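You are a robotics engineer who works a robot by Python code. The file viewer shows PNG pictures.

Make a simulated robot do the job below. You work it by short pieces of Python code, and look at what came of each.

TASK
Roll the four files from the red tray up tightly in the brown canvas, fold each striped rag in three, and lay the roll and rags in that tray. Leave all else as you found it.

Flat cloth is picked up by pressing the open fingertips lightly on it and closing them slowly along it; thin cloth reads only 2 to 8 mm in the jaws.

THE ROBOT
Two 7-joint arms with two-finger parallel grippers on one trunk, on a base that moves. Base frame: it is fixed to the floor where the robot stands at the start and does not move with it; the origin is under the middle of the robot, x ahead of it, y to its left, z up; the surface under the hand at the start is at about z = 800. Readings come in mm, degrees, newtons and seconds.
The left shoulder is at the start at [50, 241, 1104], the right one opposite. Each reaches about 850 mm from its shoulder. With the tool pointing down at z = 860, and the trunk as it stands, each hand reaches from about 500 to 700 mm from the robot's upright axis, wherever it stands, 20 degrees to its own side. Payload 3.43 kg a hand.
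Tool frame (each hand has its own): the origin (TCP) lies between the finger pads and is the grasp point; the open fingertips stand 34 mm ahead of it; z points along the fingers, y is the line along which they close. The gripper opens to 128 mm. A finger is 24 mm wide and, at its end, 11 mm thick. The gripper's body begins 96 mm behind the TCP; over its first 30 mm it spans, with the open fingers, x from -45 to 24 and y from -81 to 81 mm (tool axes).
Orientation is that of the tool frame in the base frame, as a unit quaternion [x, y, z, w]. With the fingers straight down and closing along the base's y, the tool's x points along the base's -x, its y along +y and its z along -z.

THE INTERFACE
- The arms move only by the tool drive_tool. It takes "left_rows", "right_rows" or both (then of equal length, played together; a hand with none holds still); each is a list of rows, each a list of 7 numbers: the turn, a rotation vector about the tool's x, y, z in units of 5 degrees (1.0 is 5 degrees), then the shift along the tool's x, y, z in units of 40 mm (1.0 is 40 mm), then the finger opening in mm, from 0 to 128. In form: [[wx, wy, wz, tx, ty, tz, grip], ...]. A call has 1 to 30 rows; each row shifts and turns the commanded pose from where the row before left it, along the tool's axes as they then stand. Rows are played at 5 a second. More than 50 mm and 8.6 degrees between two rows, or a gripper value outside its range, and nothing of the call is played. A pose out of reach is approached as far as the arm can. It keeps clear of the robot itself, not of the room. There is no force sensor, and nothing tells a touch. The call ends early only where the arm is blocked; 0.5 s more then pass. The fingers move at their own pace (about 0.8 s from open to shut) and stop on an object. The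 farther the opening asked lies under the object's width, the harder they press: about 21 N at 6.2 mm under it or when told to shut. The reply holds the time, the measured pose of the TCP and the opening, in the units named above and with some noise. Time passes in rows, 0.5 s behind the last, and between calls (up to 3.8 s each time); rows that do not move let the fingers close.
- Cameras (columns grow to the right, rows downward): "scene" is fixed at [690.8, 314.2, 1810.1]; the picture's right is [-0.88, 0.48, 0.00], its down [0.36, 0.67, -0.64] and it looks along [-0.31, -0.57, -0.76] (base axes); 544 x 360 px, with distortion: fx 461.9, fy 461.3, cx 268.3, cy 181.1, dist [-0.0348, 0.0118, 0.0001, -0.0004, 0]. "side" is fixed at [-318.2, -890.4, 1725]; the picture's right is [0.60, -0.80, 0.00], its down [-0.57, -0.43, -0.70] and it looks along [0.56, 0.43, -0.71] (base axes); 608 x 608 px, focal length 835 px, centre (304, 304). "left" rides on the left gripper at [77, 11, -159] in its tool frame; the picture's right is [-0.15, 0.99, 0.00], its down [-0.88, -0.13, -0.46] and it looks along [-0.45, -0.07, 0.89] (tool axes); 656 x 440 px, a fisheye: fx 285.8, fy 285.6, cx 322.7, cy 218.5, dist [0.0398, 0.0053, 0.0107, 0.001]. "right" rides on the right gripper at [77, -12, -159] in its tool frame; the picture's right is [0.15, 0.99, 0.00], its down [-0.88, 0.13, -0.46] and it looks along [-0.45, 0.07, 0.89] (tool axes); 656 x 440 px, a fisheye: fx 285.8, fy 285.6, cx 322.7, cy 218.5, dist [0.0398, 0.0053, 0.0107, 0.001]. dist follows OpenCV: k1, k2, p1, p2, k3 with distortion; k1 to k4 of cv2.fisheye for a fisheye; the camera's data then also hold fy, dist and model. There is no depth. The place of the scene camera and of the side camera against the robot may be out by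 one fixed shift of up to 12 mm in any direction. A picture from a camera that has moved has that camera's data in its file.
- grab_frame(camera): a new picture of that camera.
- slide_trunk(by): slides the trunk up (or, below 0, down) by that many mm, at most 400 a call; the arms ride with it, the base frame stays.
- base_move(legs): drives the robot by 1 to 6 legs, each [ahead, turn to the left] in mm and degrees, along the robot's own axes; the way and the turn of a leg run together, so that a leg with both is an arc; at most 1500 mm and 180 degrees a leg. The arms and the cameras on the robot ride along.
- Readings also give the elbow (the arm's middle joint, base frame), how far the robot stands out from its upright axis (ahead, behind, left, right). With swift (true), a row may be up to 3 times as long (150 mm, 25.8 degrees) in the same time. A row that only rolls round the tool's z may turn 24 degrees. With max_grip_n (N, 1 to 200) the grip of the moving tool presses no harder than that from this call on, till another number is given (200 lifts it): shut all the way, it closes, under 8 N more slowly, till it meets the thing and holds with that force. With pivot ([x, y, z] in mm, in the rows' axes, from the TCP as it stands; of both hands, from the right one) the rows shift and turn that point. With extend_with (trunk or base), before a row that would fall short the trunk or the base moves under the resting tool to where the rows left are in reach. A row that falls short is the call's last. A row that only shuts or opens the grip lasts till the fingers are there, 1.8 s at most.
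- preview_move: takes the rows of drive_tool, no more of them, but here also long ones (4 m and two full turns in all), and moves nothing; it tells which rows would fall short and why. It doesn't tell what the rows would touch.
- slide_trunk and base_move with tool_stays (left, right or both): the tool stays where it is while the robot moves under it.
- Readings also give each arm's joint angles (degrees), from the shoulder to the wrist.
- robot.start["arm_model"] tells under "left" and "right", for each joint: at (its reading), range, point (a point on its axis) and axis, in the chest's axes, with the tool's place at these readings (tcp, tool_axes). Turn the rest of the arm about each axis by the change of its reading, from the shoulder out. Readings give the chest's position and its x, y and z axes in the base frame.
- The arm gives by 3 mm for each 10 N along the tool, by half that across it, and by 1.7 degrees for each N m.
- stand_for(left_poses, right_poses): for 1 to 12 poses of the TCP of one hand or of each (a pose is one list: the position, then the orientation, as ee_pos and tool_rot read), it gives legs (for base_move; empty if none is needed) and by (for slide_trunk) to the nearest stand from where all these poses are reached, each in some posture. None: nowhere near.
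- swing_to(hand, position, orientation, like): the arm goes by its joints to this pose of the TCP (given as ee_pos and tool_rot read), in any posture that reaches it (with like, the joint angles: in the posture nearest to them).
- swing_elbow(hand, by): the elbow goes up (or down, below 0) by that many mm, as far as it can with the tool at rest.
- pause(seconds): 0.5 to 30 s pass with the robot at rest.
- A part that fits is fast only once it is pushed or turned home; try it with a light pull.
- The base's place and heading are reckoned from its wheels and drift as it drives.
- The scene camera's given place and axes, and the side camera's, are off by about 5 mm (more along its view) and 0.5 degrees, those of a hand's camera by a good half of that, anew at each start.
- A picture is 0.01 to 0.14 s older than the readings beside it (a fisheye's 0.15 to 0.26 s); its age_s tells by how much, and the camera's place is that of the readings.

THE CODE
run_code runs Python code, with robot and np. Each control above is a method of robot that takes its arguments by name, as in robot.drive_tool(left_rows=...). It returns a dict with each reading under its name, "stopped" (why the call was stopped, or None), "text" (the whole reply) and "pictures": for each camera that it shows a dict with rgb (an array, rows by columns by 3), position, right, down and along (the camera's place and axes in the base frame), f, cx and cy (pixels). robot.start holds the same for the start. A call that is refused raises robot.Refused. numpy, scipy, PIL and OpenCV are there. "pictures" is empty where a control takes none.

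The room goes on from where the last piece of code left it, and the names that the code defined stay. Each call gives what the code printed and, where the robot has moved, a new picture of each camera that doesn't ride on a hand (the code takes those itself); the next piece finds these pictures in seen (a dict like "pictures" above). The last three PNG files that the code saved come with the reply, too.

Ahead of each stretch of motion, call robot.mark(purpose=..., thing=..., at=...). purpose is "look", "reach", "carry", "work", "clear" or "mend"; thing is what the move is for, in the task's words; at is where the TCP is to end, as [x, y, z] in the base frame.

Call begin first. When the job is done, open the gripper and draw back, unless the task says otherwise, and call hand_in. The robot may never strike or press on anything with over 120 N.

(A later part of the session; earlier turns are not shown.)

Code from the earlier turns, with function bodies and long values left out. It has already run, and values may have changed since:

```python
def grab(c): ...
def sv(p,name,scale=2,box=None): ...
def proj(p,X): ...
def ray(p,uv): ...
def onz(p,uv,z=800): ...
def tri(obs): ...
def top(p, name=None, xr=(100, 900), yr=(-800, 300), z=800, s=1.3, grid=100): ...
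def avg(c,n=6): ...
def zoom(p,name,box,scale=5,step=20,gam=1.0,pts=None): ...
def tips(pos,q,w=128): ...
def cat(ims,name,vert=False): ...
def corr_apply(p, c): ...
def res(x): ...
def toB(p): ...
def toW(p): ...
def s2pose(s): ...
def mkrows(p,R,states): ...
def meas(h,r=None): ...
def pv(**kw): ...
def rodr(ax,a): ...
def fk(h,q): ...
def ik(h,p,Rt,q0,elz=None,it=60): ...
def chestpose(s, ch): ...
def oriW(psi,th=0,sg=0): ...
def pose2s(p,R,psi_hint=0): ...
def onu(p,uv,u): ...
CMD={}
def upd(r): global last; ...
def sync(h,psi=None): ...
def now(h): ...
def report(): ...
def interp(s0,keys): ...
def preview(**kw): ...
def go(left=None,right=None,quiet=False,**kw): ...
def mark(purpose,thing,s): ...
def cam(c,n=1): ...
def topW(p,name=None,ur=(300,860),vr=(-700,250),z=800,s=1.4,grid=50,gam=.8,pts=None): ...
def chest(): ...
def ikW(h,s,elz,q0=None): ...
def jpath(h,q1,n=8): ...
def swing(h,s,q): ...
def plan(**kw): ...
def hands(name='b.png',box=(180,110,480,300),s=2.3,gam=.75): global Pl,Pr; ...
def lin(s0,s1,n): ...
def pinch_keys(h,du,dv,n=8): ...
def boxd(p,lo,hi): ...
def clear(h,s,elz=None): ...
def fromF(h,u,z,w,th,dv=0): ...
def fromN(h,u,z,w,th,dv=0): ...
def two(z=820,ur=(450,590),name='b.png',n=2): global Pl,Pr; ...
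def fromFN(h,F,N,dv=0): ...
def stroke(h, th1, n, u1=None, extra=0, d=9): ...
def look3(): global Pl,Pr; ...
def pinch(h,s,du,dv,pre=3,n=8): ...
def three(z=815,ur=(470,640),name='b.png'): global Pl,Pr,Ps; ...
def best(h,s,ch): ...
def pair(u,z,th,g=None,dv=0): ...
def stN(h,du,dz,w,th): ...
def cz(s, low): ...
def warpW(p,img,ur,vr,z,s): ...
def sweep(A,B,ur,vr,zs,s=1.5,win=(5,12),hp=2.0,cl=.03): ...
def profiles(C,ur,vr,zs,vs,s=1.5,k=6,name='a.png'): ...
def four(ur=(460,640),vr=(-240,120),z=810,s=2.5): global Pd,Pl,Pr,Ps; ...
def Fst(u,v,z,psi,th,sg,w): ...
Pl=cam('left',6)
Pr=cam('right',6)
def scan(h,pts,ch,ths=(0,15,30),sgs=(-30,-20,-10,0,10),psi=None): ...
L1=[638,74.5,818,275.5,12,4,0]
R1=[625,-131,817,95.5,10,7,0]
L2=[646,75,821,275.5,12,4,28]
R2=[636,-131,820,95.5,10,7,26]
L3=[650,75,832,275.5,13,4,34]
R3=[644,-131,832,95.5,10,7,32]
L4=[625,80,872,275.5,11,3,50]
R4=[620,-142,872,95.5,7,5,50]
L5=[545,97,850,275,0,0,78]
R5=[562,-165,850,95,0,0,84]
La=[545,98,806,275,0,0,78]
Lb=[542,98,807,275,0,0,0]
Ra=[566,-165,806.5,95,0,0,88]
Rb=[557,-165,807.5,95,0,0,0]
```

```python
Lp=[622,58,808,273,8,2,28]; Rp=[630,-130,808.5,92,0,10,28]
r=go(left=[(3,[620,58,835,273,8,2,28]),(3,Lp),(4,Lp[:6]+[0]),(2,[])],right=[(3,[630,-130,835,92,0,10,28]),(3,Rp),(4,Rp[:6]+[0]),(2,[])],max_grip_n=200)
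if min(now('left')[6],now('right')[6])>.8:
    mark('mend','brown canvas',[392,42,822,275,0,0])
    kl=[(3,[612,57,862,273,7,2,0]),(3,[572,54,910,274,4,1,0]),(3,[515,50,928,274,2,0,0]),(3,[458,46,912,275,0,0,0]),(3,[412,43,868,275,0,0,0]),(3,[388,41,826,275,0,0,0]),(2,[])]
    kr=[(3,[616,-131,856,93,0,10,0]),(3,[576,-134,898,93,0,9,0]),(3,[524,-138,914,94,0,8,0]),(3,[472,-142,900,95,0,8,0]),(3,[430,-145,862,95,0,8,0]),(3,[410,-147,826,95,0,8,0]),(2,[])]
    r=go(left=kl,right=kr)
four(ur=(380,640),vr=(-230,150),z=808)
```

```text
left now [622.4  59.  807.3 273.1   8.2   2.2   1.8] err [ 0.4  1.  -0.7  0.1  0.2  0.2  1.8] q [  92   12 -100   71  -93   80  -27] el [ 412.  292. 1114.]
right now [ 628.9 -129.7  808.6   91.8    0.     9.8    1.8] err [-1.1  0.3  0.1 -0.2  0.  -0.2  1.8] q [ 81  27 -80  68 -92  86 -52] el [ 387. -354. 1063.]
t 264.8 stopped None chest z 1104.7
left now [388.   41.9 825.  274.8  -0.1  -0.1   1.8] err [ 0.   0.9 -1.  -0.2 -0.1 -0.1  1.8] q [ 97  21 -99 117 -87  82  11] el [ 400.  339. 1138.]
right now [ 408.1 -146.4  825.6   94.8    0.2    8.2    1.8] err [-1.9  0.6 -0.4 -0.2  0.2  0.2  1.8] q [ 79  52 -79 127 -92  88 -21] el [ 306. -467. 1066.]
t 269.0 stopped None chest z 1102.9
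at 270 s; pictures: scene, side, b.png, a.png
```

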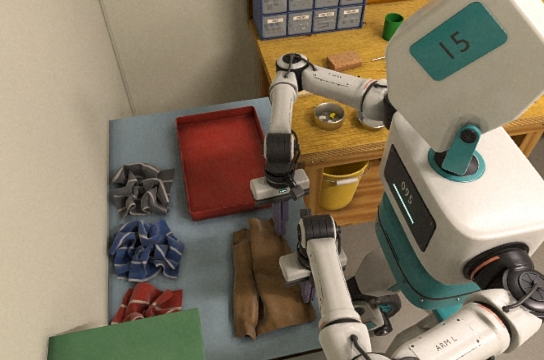

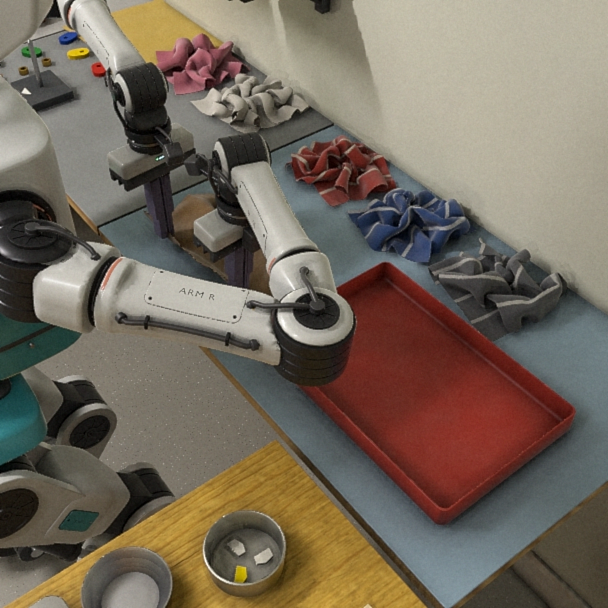

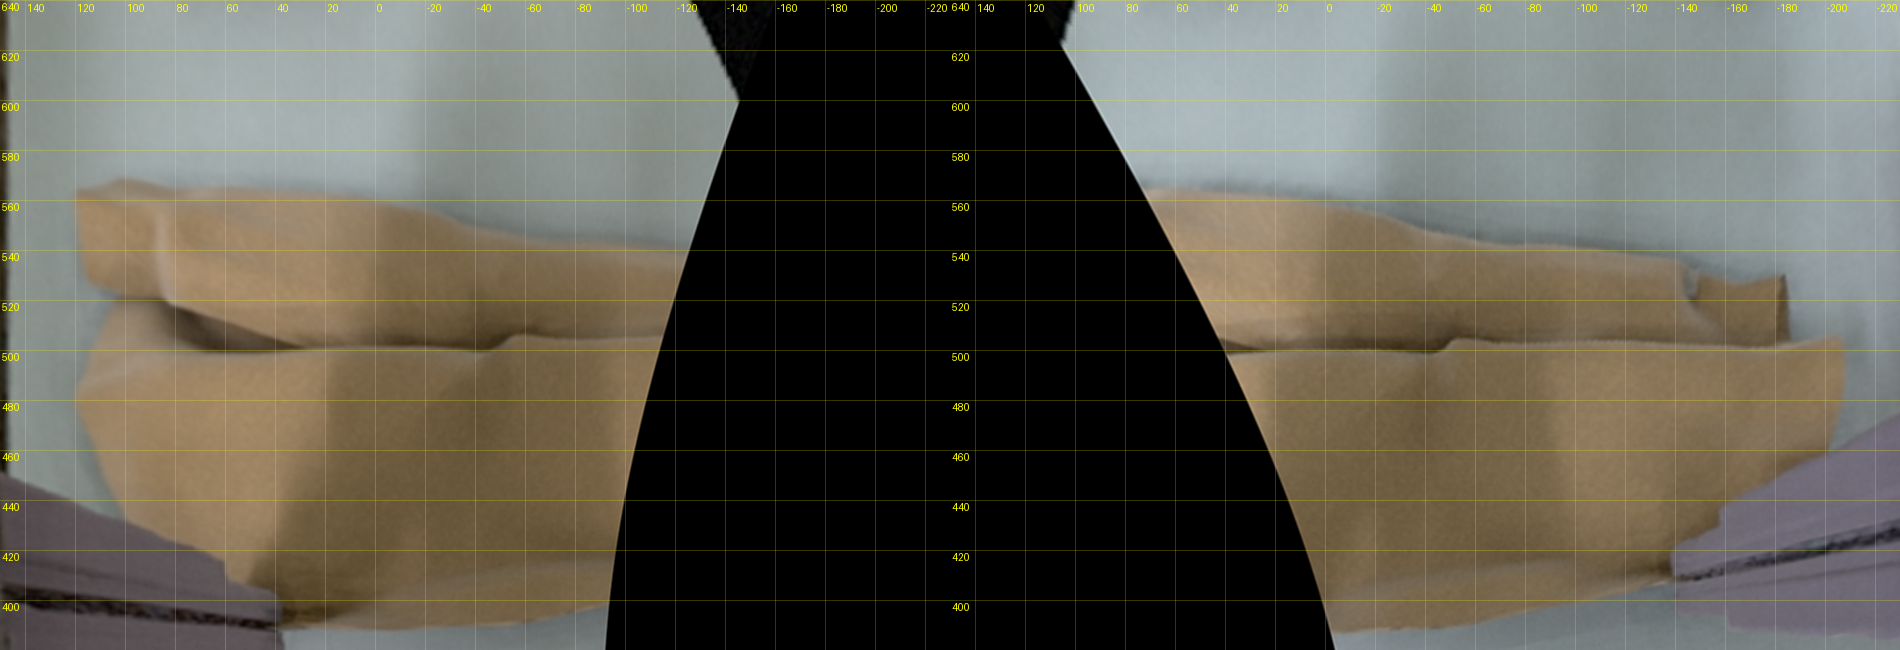

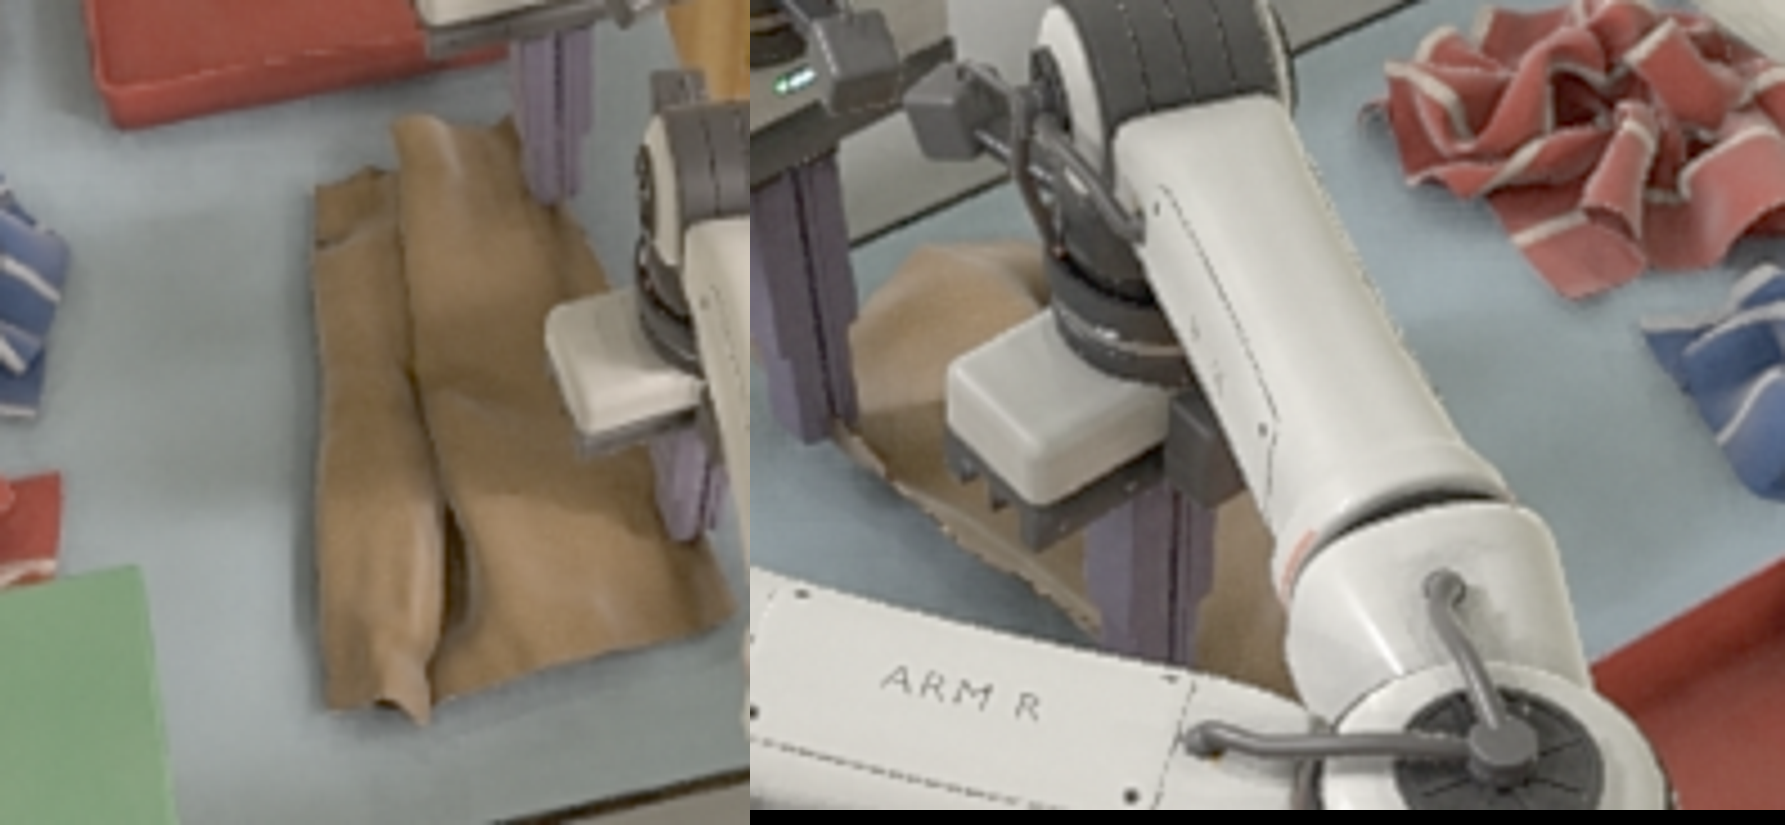

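```python
mark('mend','brown canvas',[606,66,830,273,6,-4])
kl=[(3,[425,45,872,275,0,0,0]),(3,[478,50,910,275,0,0,0]),(3,[535,56,916,274,2,-2,0]),(3,[585,62,880,273,5,-4,0]),(3,[604,66,836,273,8,-4,0]),(8,[])]
kr=[(3,[436,-144,862,94,0,8,0]),(3,[476,-140,896,93,0,8,0]),(3,[524,-137,900,92,0,8,0]),(3,[566,-134,870,91,0,8,0]),(3,[588,-132,826,90,0,8,0]),(2,[594,-132,826,90,0,8,24]),(3,[590,-128,866,90,0,10,26]),(3,[530,-100,872,90,0,18,26])]
print(clear('left',kl[4][1]))
r=go(left=kl+[(2,[])],right=kr+[(2,[])])
four(ur=(440,640),vr=(-230,150),z=818)
```

```text
{'shelf': 27, 'wall': 175, 'lowz': 950, 'err': 0.0, 'margin': (39, 6), 'q': [97, 19, -101, 81, -87, 75, -26]}
left now [603.7  66.7 835.6 272.9   7.8  -4.    1.8] err [-0.3  0.7 -0.4 -0.1 -0.2 -0.   1.8] q [ 94  20 -97  81 -90  78 -26] el [ 402.  336. 1125.]
right now [528.3 -99.7 871.9  89.8  -0.   18.1  25.8] err [-1.7  0.3 -0.1 -0.2 -0.   0.1 -0.2] q [ 81  40 -74  99 -85  86 -32] el [ 350. -420. 1073.]
t 275.2 stopped None chest z 1104.6
at 278 s; pictures: scene, side, b.png, a.png
```

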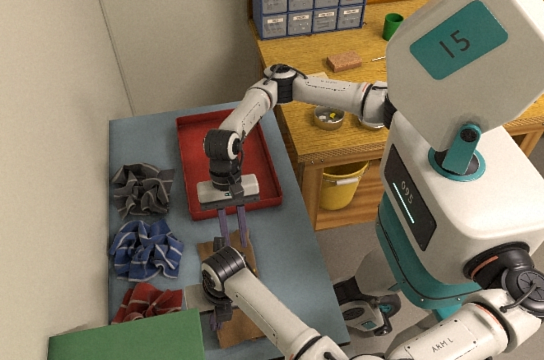

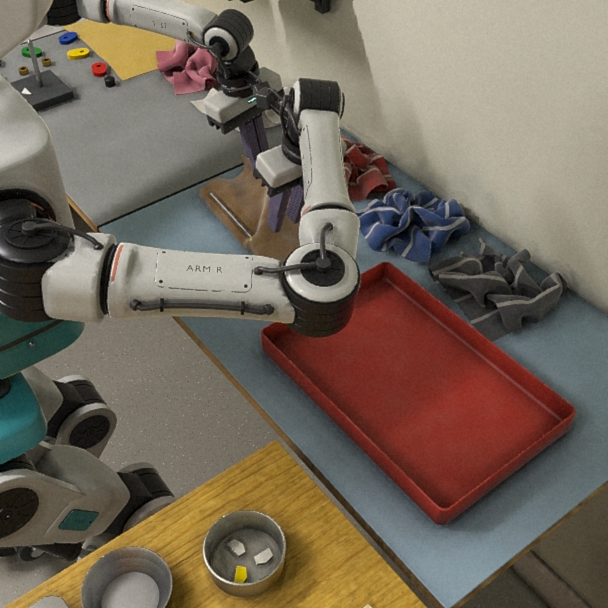

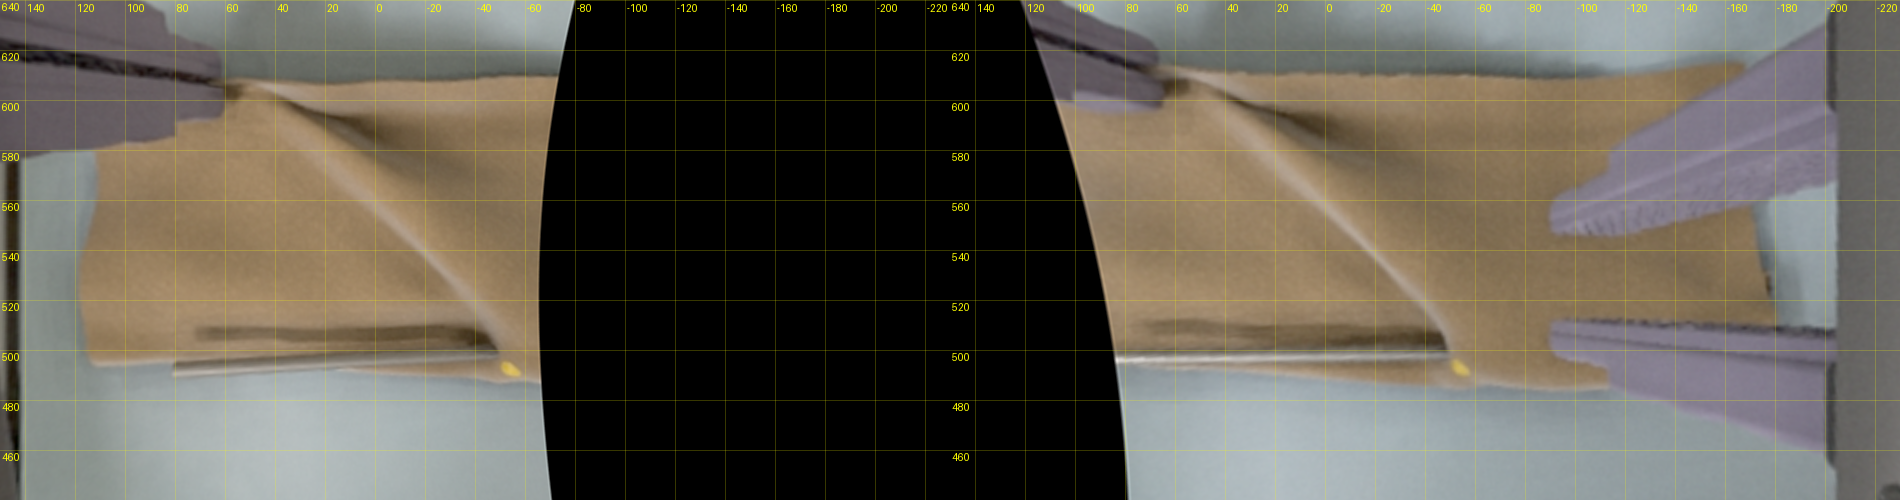

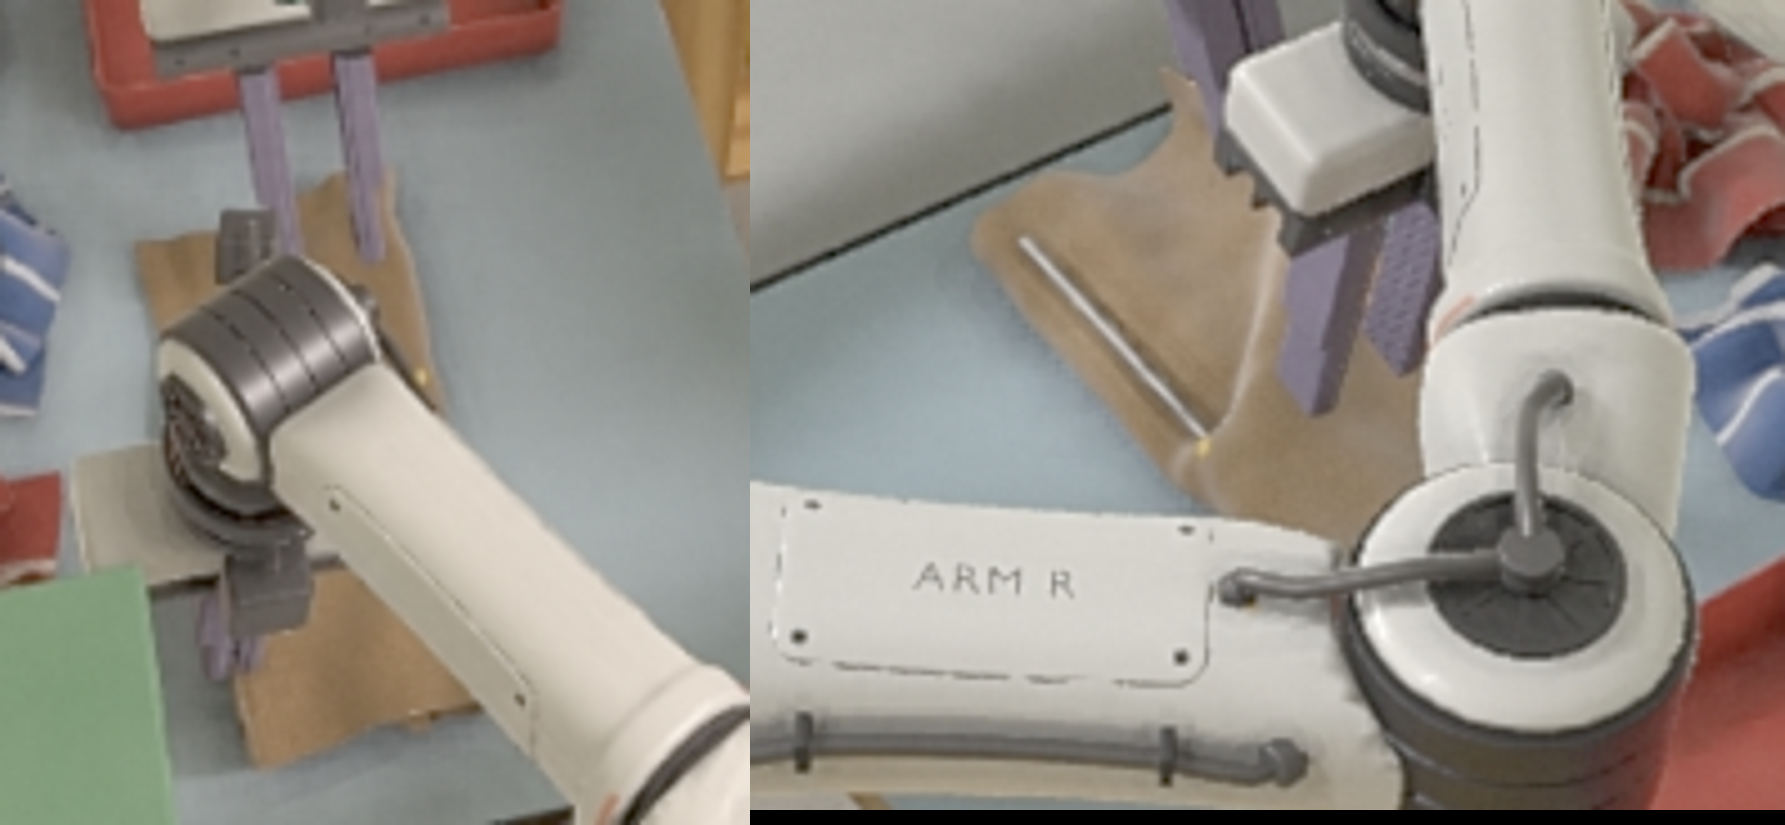

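```python
def unw(p,u,v,z): return proj(p,toB(np.array([[u,v,z]],float)))[0]
def triW(obs):
    X,e=tri([(p,unw(p,*q)) for p,q in obs]); return toW(X).round(1),e
Pd=cam('side',8)
print('tip',tri([(Pl,unw(Pl,492.5,81,818)),(Pd,(150+(1024-750)/4.5-.5,140+240/4.5-.5))]))
print('tip W',toW(tri([(Pl,unw(Pl,492.5,81,818)),(Pd,(150+(1024-750)/4.5-.5,140+240/4.5-.5))])[0]))
print('root',toW(tri([(Pl,unw(Pl,500,-49,818)),(Pr,unw(Pr,500,-49,818)),(Pd,(150+(1204-750)/4.5-.5,140+434/4.5-.5))])[0]))
for s in ([521,96,810,270,0,-28,20],[521,126,810,270,0,-28,20],[560,85,870,272,6,-15,20]): print(clear('left',s))
print(clear('right',[500,60,822,90,0,25,20]))
```

```text
tip (array([500.5, -66.7, 837. ]), [0.4, 0.4])
tip W [499.496  73.84  837.   ]
root [500.217 -48.396 821.5  ]
{'shelf': 48, 'wall': 240, 'lowz': 904, 'err': 0.0, 'margin': (38, 3), 'q': [97, 44, -109, 100, -68, 53, -43]}
{'shelf': 48, 'wall': 240, 'lowz': 904, 'err': 0.0, 'margin': (37, 3), 'q': [97, 48, -110, 101, -67, 54, -48]}
{'shelf': 20, 'wall': 214, 'lowz': 975, 'err': 0.0, 'margin': (40, 6), 'q': [94, 35, -92, 96, -84, 75, -28]}
{'shelf': 134, 'wall': 261, 'lowz': 921, 'err': 0.0, 'margin': (45, 2), 'q': [84, 23, -89, 96, -88, 65, -18]}
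at 284 s; pictures: none, as the robot has not moved
```

```python
La=[521,96,0,270,0,-28,20]; La[2]=cz(La,803.0)
mark('mend','the roll',La)
kl=[(2,[606,66,828,273,8,-4,0]),(2,[610,66,828,273,8,-4,22]),(3,[596,72,866,272,10,-8,22]),(5,[524,100,862,270,3,-24,20]),(3,[521,98,826,270,0,-28,20]),(3,La),(3,[])]
kr=[(12,[505,-70,868,90,0,20,24]),(5,[500.5,52,858,90,0,25,22]),(2,[])]
preview(left=kl,right=kr)
r=go(left=kl,right=kr)
four(ur=(440,640),vr=(-230,150),z=822)
```

```text
21 rows: ['every row is in reach']
left now [520.8  97.6 809.  269.9   0.1 -28.1  19.8] err [-0.2  1.6  0.4 -0.1  0.1 -0.1 -0.2] q [ 82  46 -90 101 -79  63 -40] el [ 333.  458. 1073.]
right now [499.3  52.  858.1  89.9   0.1  25.1  21.8] err [-1.2 -0.   0.1 -0.1  0.1  0.1 -0.2] q [ 78  23 -76  98 -92  77 -18] el [ 391. -338. 1050.]
t 288.5 stopped None chest z 1104.0
at 289 s; pictures: scene, side, b.png, a.png
```

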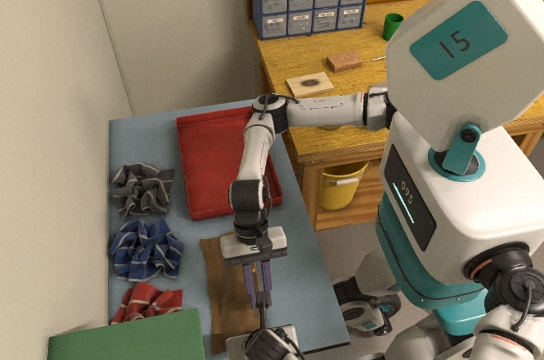

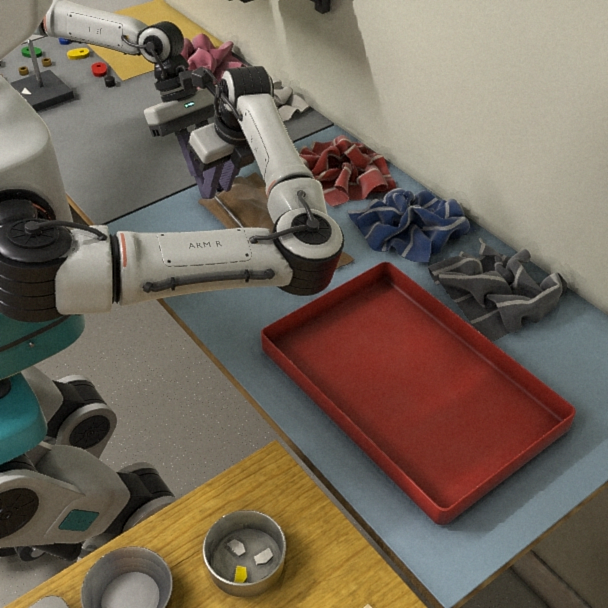

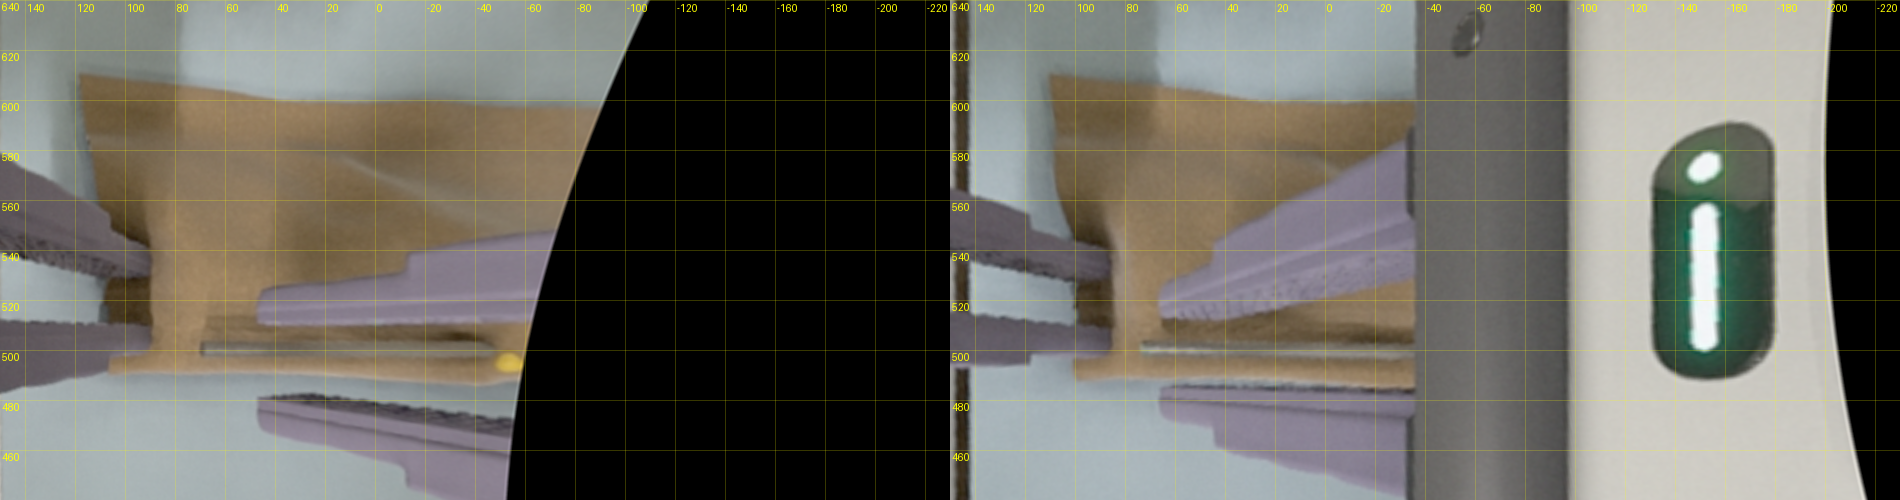

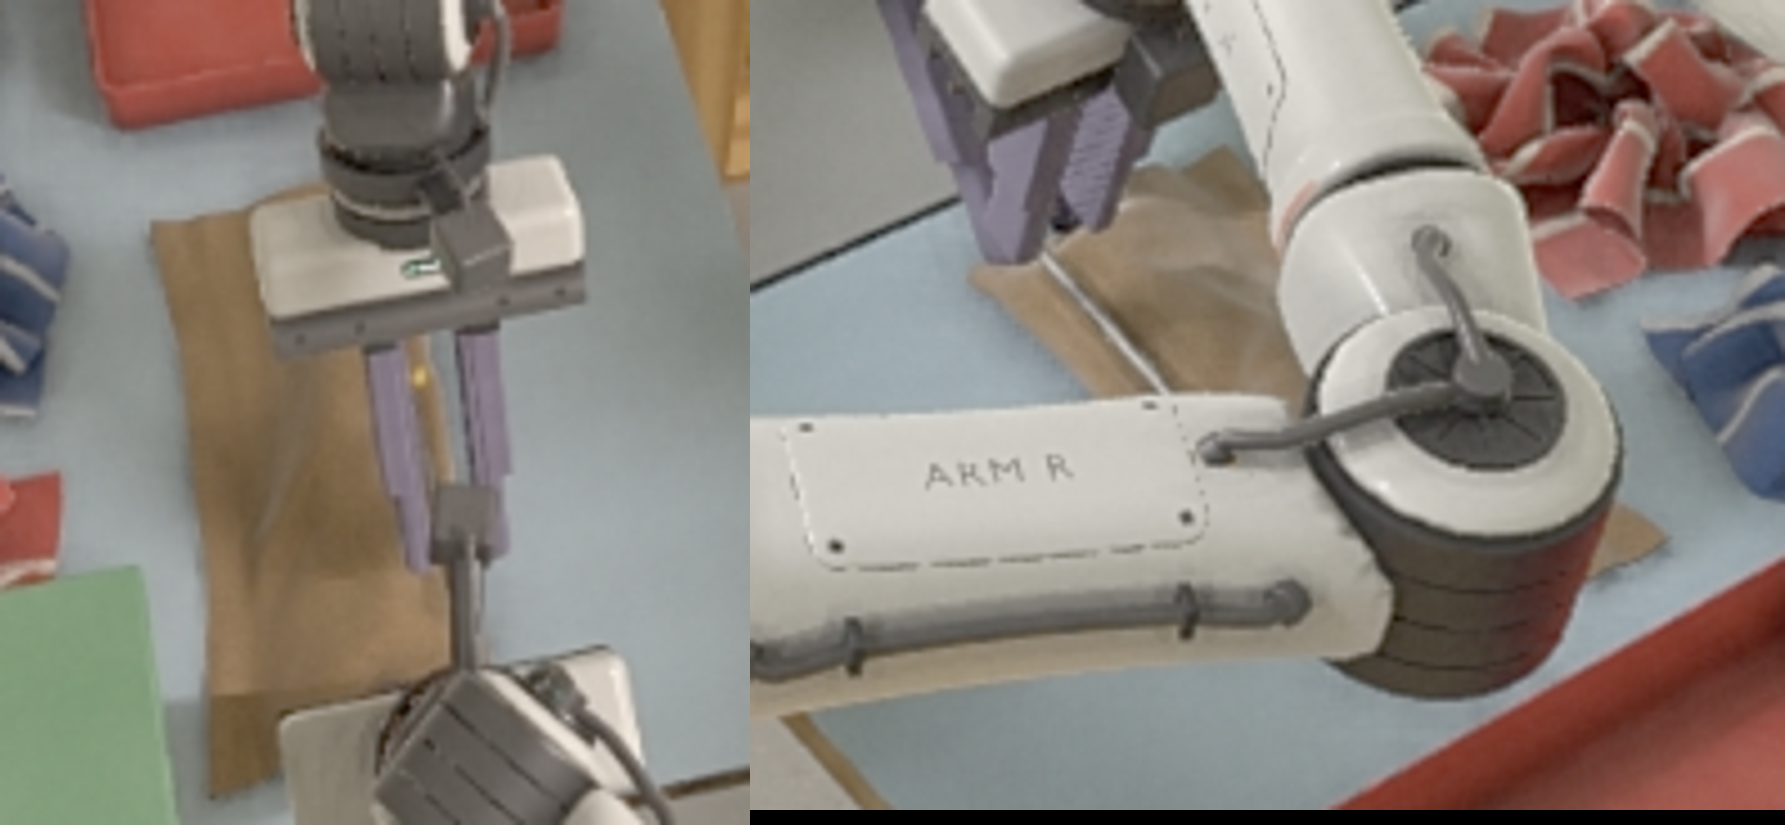

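```python
print(triW([(Pl,(500.5,70,822)),(Pr,(501,74,822))]))
La2=list(CMD['left']);La2[2]-=1.5
Ra=[501.5,59,829,90,0,25,15]
mark('mend','yellow file',[501.5,14,826,90,0,22])
r=go(left=[(3,La2)],right=[(2,[501.5,58,845,90,0,25,15]),(3,Ra),(3,Ra[:6]+[0]),(2,[])],max_grip_n=200)
if 2<now('right')[6]<7:
    r=go(right=[(7,[501.5,14,824.5,90,0,22,0]),(2,[])])
four(ur=(440,640),vr=(-250,130),z=818)
```

```text
(array([500.7,  72.6, 831.6]), [0.2, 0.2])
left now [520.8  97.1 806.9 269.9   0.1 -28.1  19.8] err [-0.2  1.1 -0.2 -0.1  0.1 -0.1 -0.2] q [ 82  46 -90 101 -79  63 -40] el [ 333.  457. 1073.]
right now [500.   59.1 829.3  89.9   0.1  25.1   4.6] err [-1.5  0.1  0.3 -0.1  0.1  0.1  4.6] q [ 76  22 -78  97 -95  74 -18] el [ 390. -333. 1036.]
t 292.2 stopped None chest z 1104.0
left now [520.7  97.2 806.8 269.9   0.1 -28.1  19.8] err [-0.3  1.2 -0.3 -0.1  0.1 -0.1 -0.2] q [ 82  46 -90 101 -79  63 -40] el [ 333.  457. 1072.]
right now [500.2  14.2 824.5  89.9  -0.1  22.1   4.4] err [-1.3  0.2  0.  -0.1 -0.1  0.1  4.4] q [ 76  28 -78 100 -94  76 -20] el [ 380. -361. 1040.]
t 294.2 stopped None chest z 1104.0
at 295 s; pictures: scene, side, b.png, a.png
```

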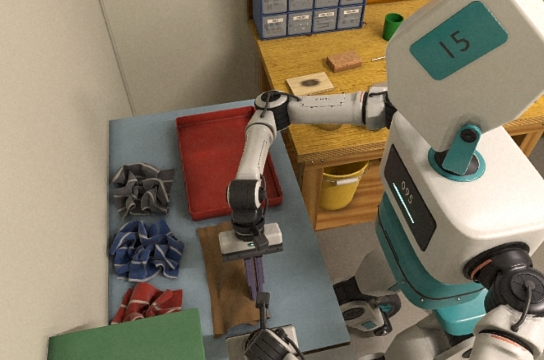

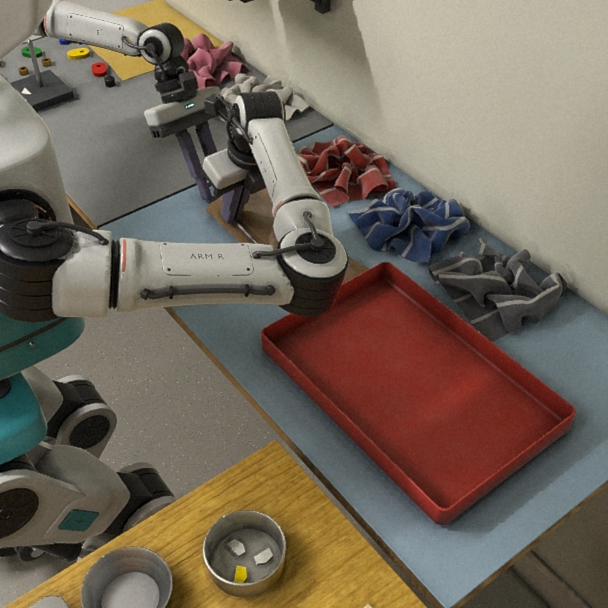

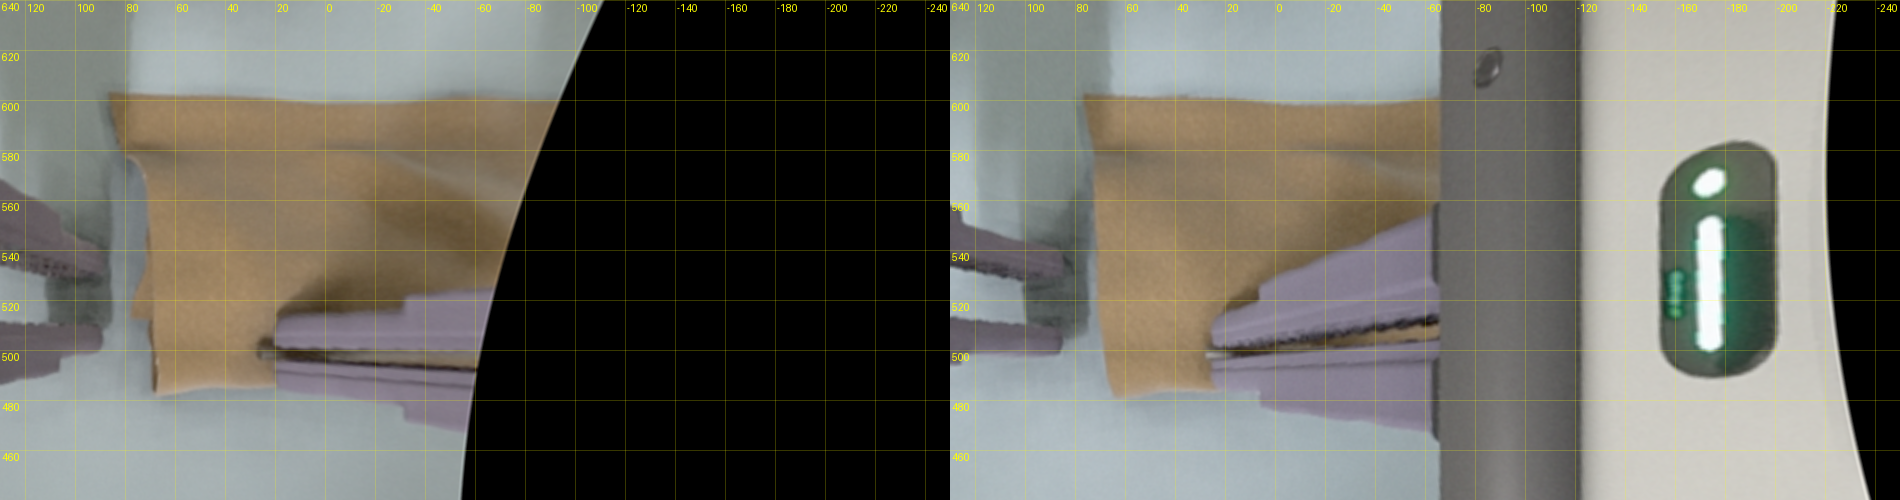

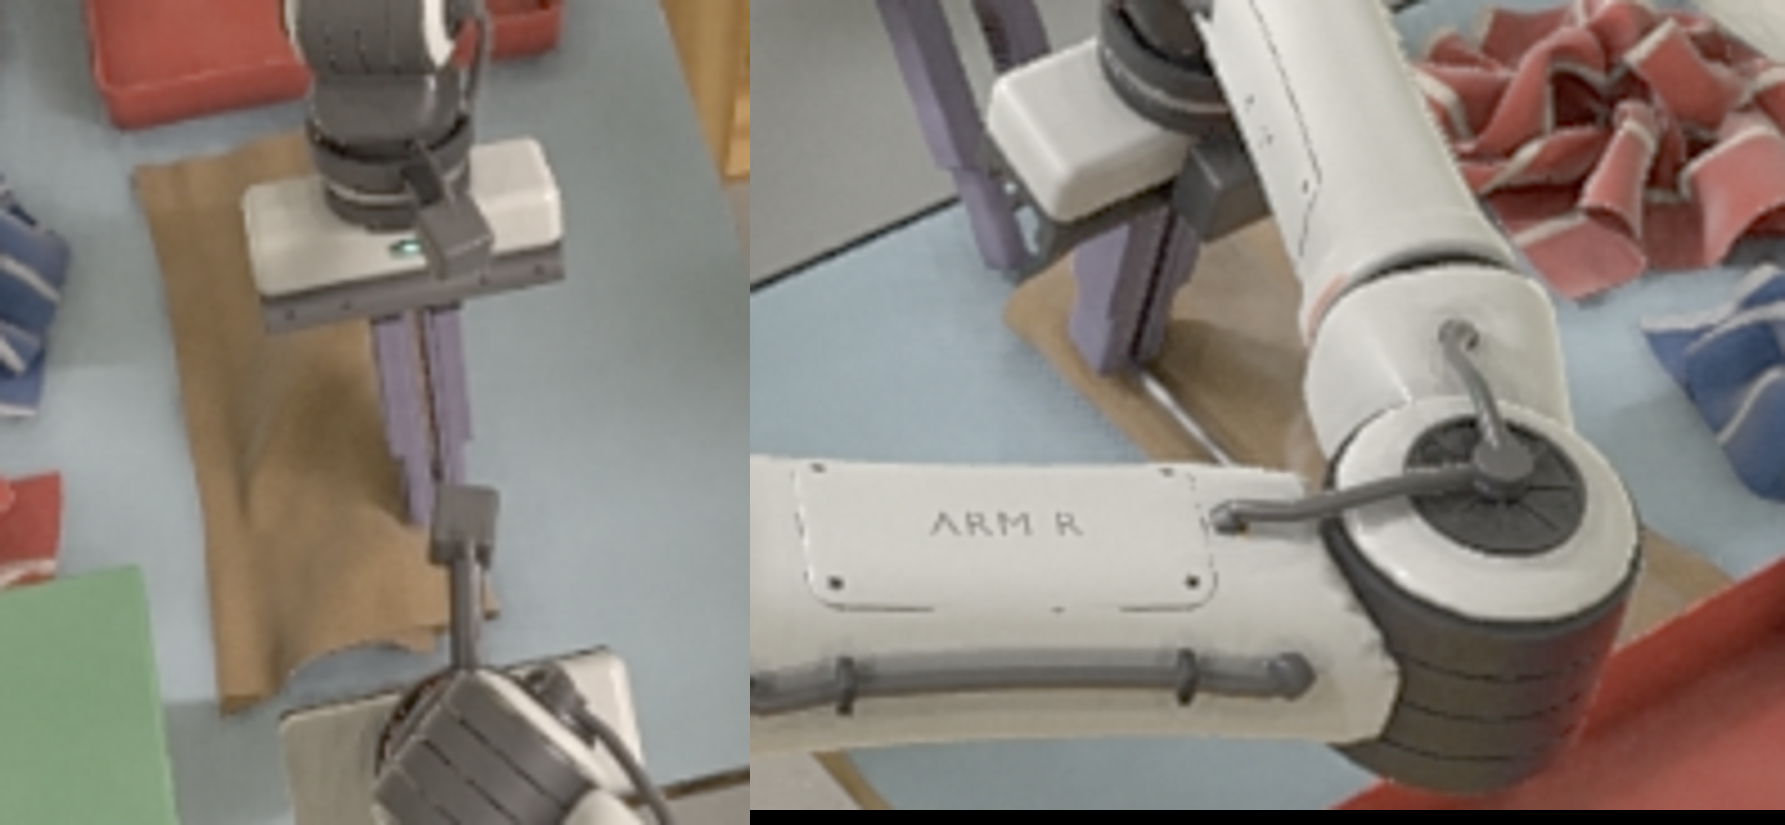

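```python
Lu=[512,98,836,270,0,-28,14]
mark('mend','the roll',[501.5,56,828,90,0,24])
r=go(left=[(3,Lu)],right=[(2,[]),(6,[501.5,57,828,90,0,24,0]),(2,[])],quiet=True)
four(ur=(440,640),vr=(-250,130),z=812)
```

```text
at 297 s; pictures: scene, side, b.png, a.png
```

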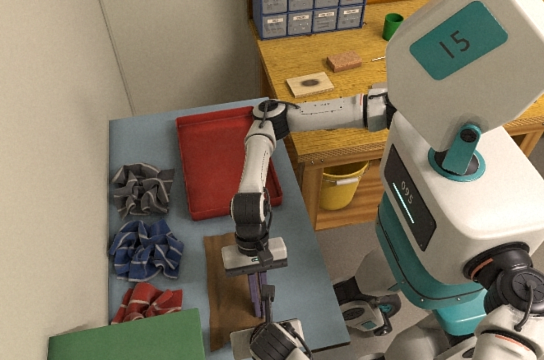

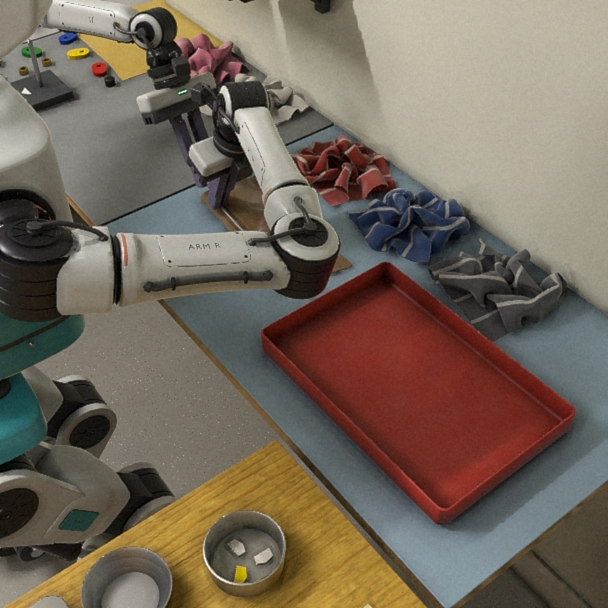

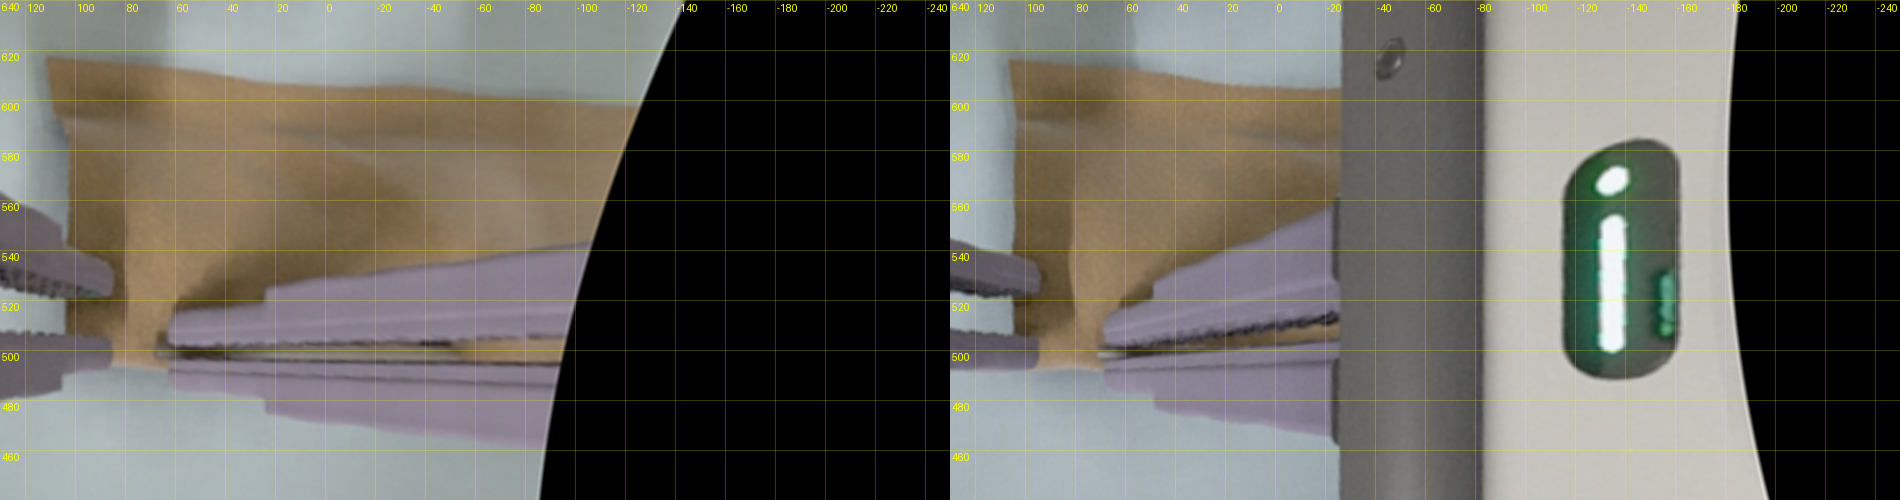

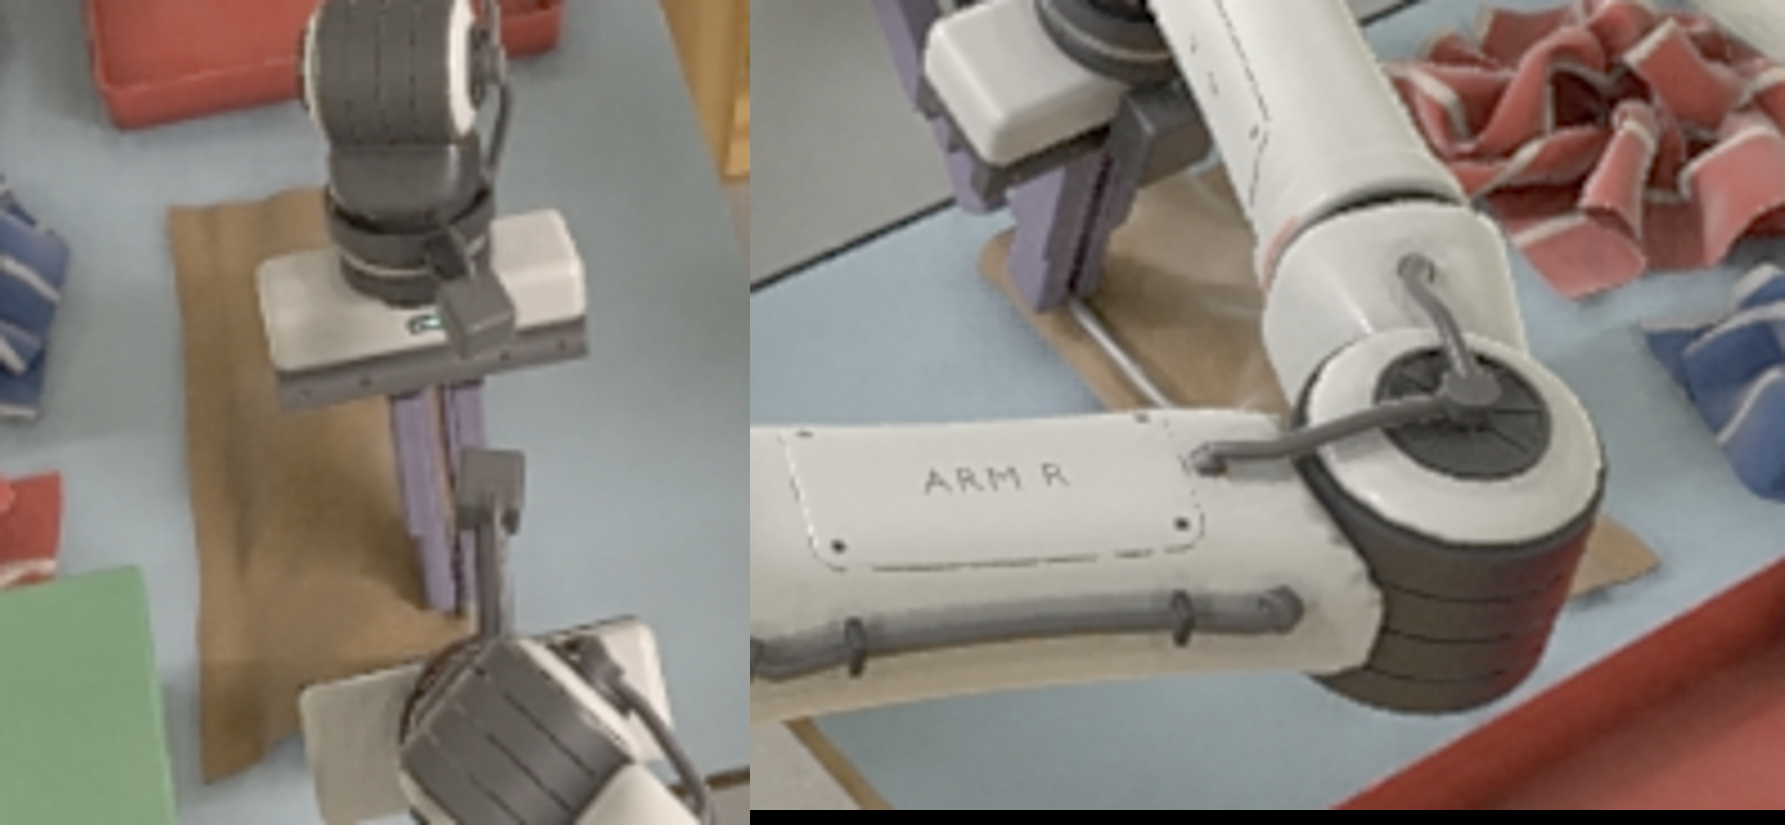

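```python
La=[506,89,0,270,0,-28,36]; La[2]=cz(La,803.0); Lb=list(La); Lb[6]=0
r=go(left=[(2,[506,92,826,270,0,-28,36]),(3,La)]+lin(La,Lb,6)+[(2,[])],max_grip_n=200)
if now('left')[6]>1.5:
    mark('mend','yellow file',[501.5,12,825,90,0,22])
    r=go(right=[(8,[501.5,12,826,90,0,22,0]),(2,[])])
four(ur=(440,640),vr=(-250,130),z=818)
```

```text
left now [505.9  89.5 808.6 270.    0.2 -28.2   6.8] err [-0.1  0.5 -0.  -0.   0.2 -0.2  6.8] q [ 83  46 -92 104 -80  61 -37] el [ 331.  460. 1076.]
right now [499.9  56.4 827.6  89.7   0.2  23.8   4.8] err [-1.6 -0.6 -0.4 -0.3  0.2 -0.2  4.8] q [ 76  22 -78  97 -95  75 -18] el [ 391. -331. 1037.]
t 306.0 stopped None chest z 1103.2
left now [505.6  87.8 808.7 270.    0.3 -28.3   6.8] err [-0.4 -1.2  0.  -0.   0.3 -0.3  6.8] q [ 83  46 -92 104 -80  61 -37] el [ 331.  460. 1076.]
right now [500.   13.6 826.1  90.    0.2  22.5   4.8] err [-1.5  1.6  0.1  0.   0.2  0.5  4.8] q [ 76  28 -78 100 -94  76 -20] el [ 379. -363. 1039.]
t 308.1 stopped None chest z 1103.1
at 308 s; pictures: scene, side, b.png, a.png
```

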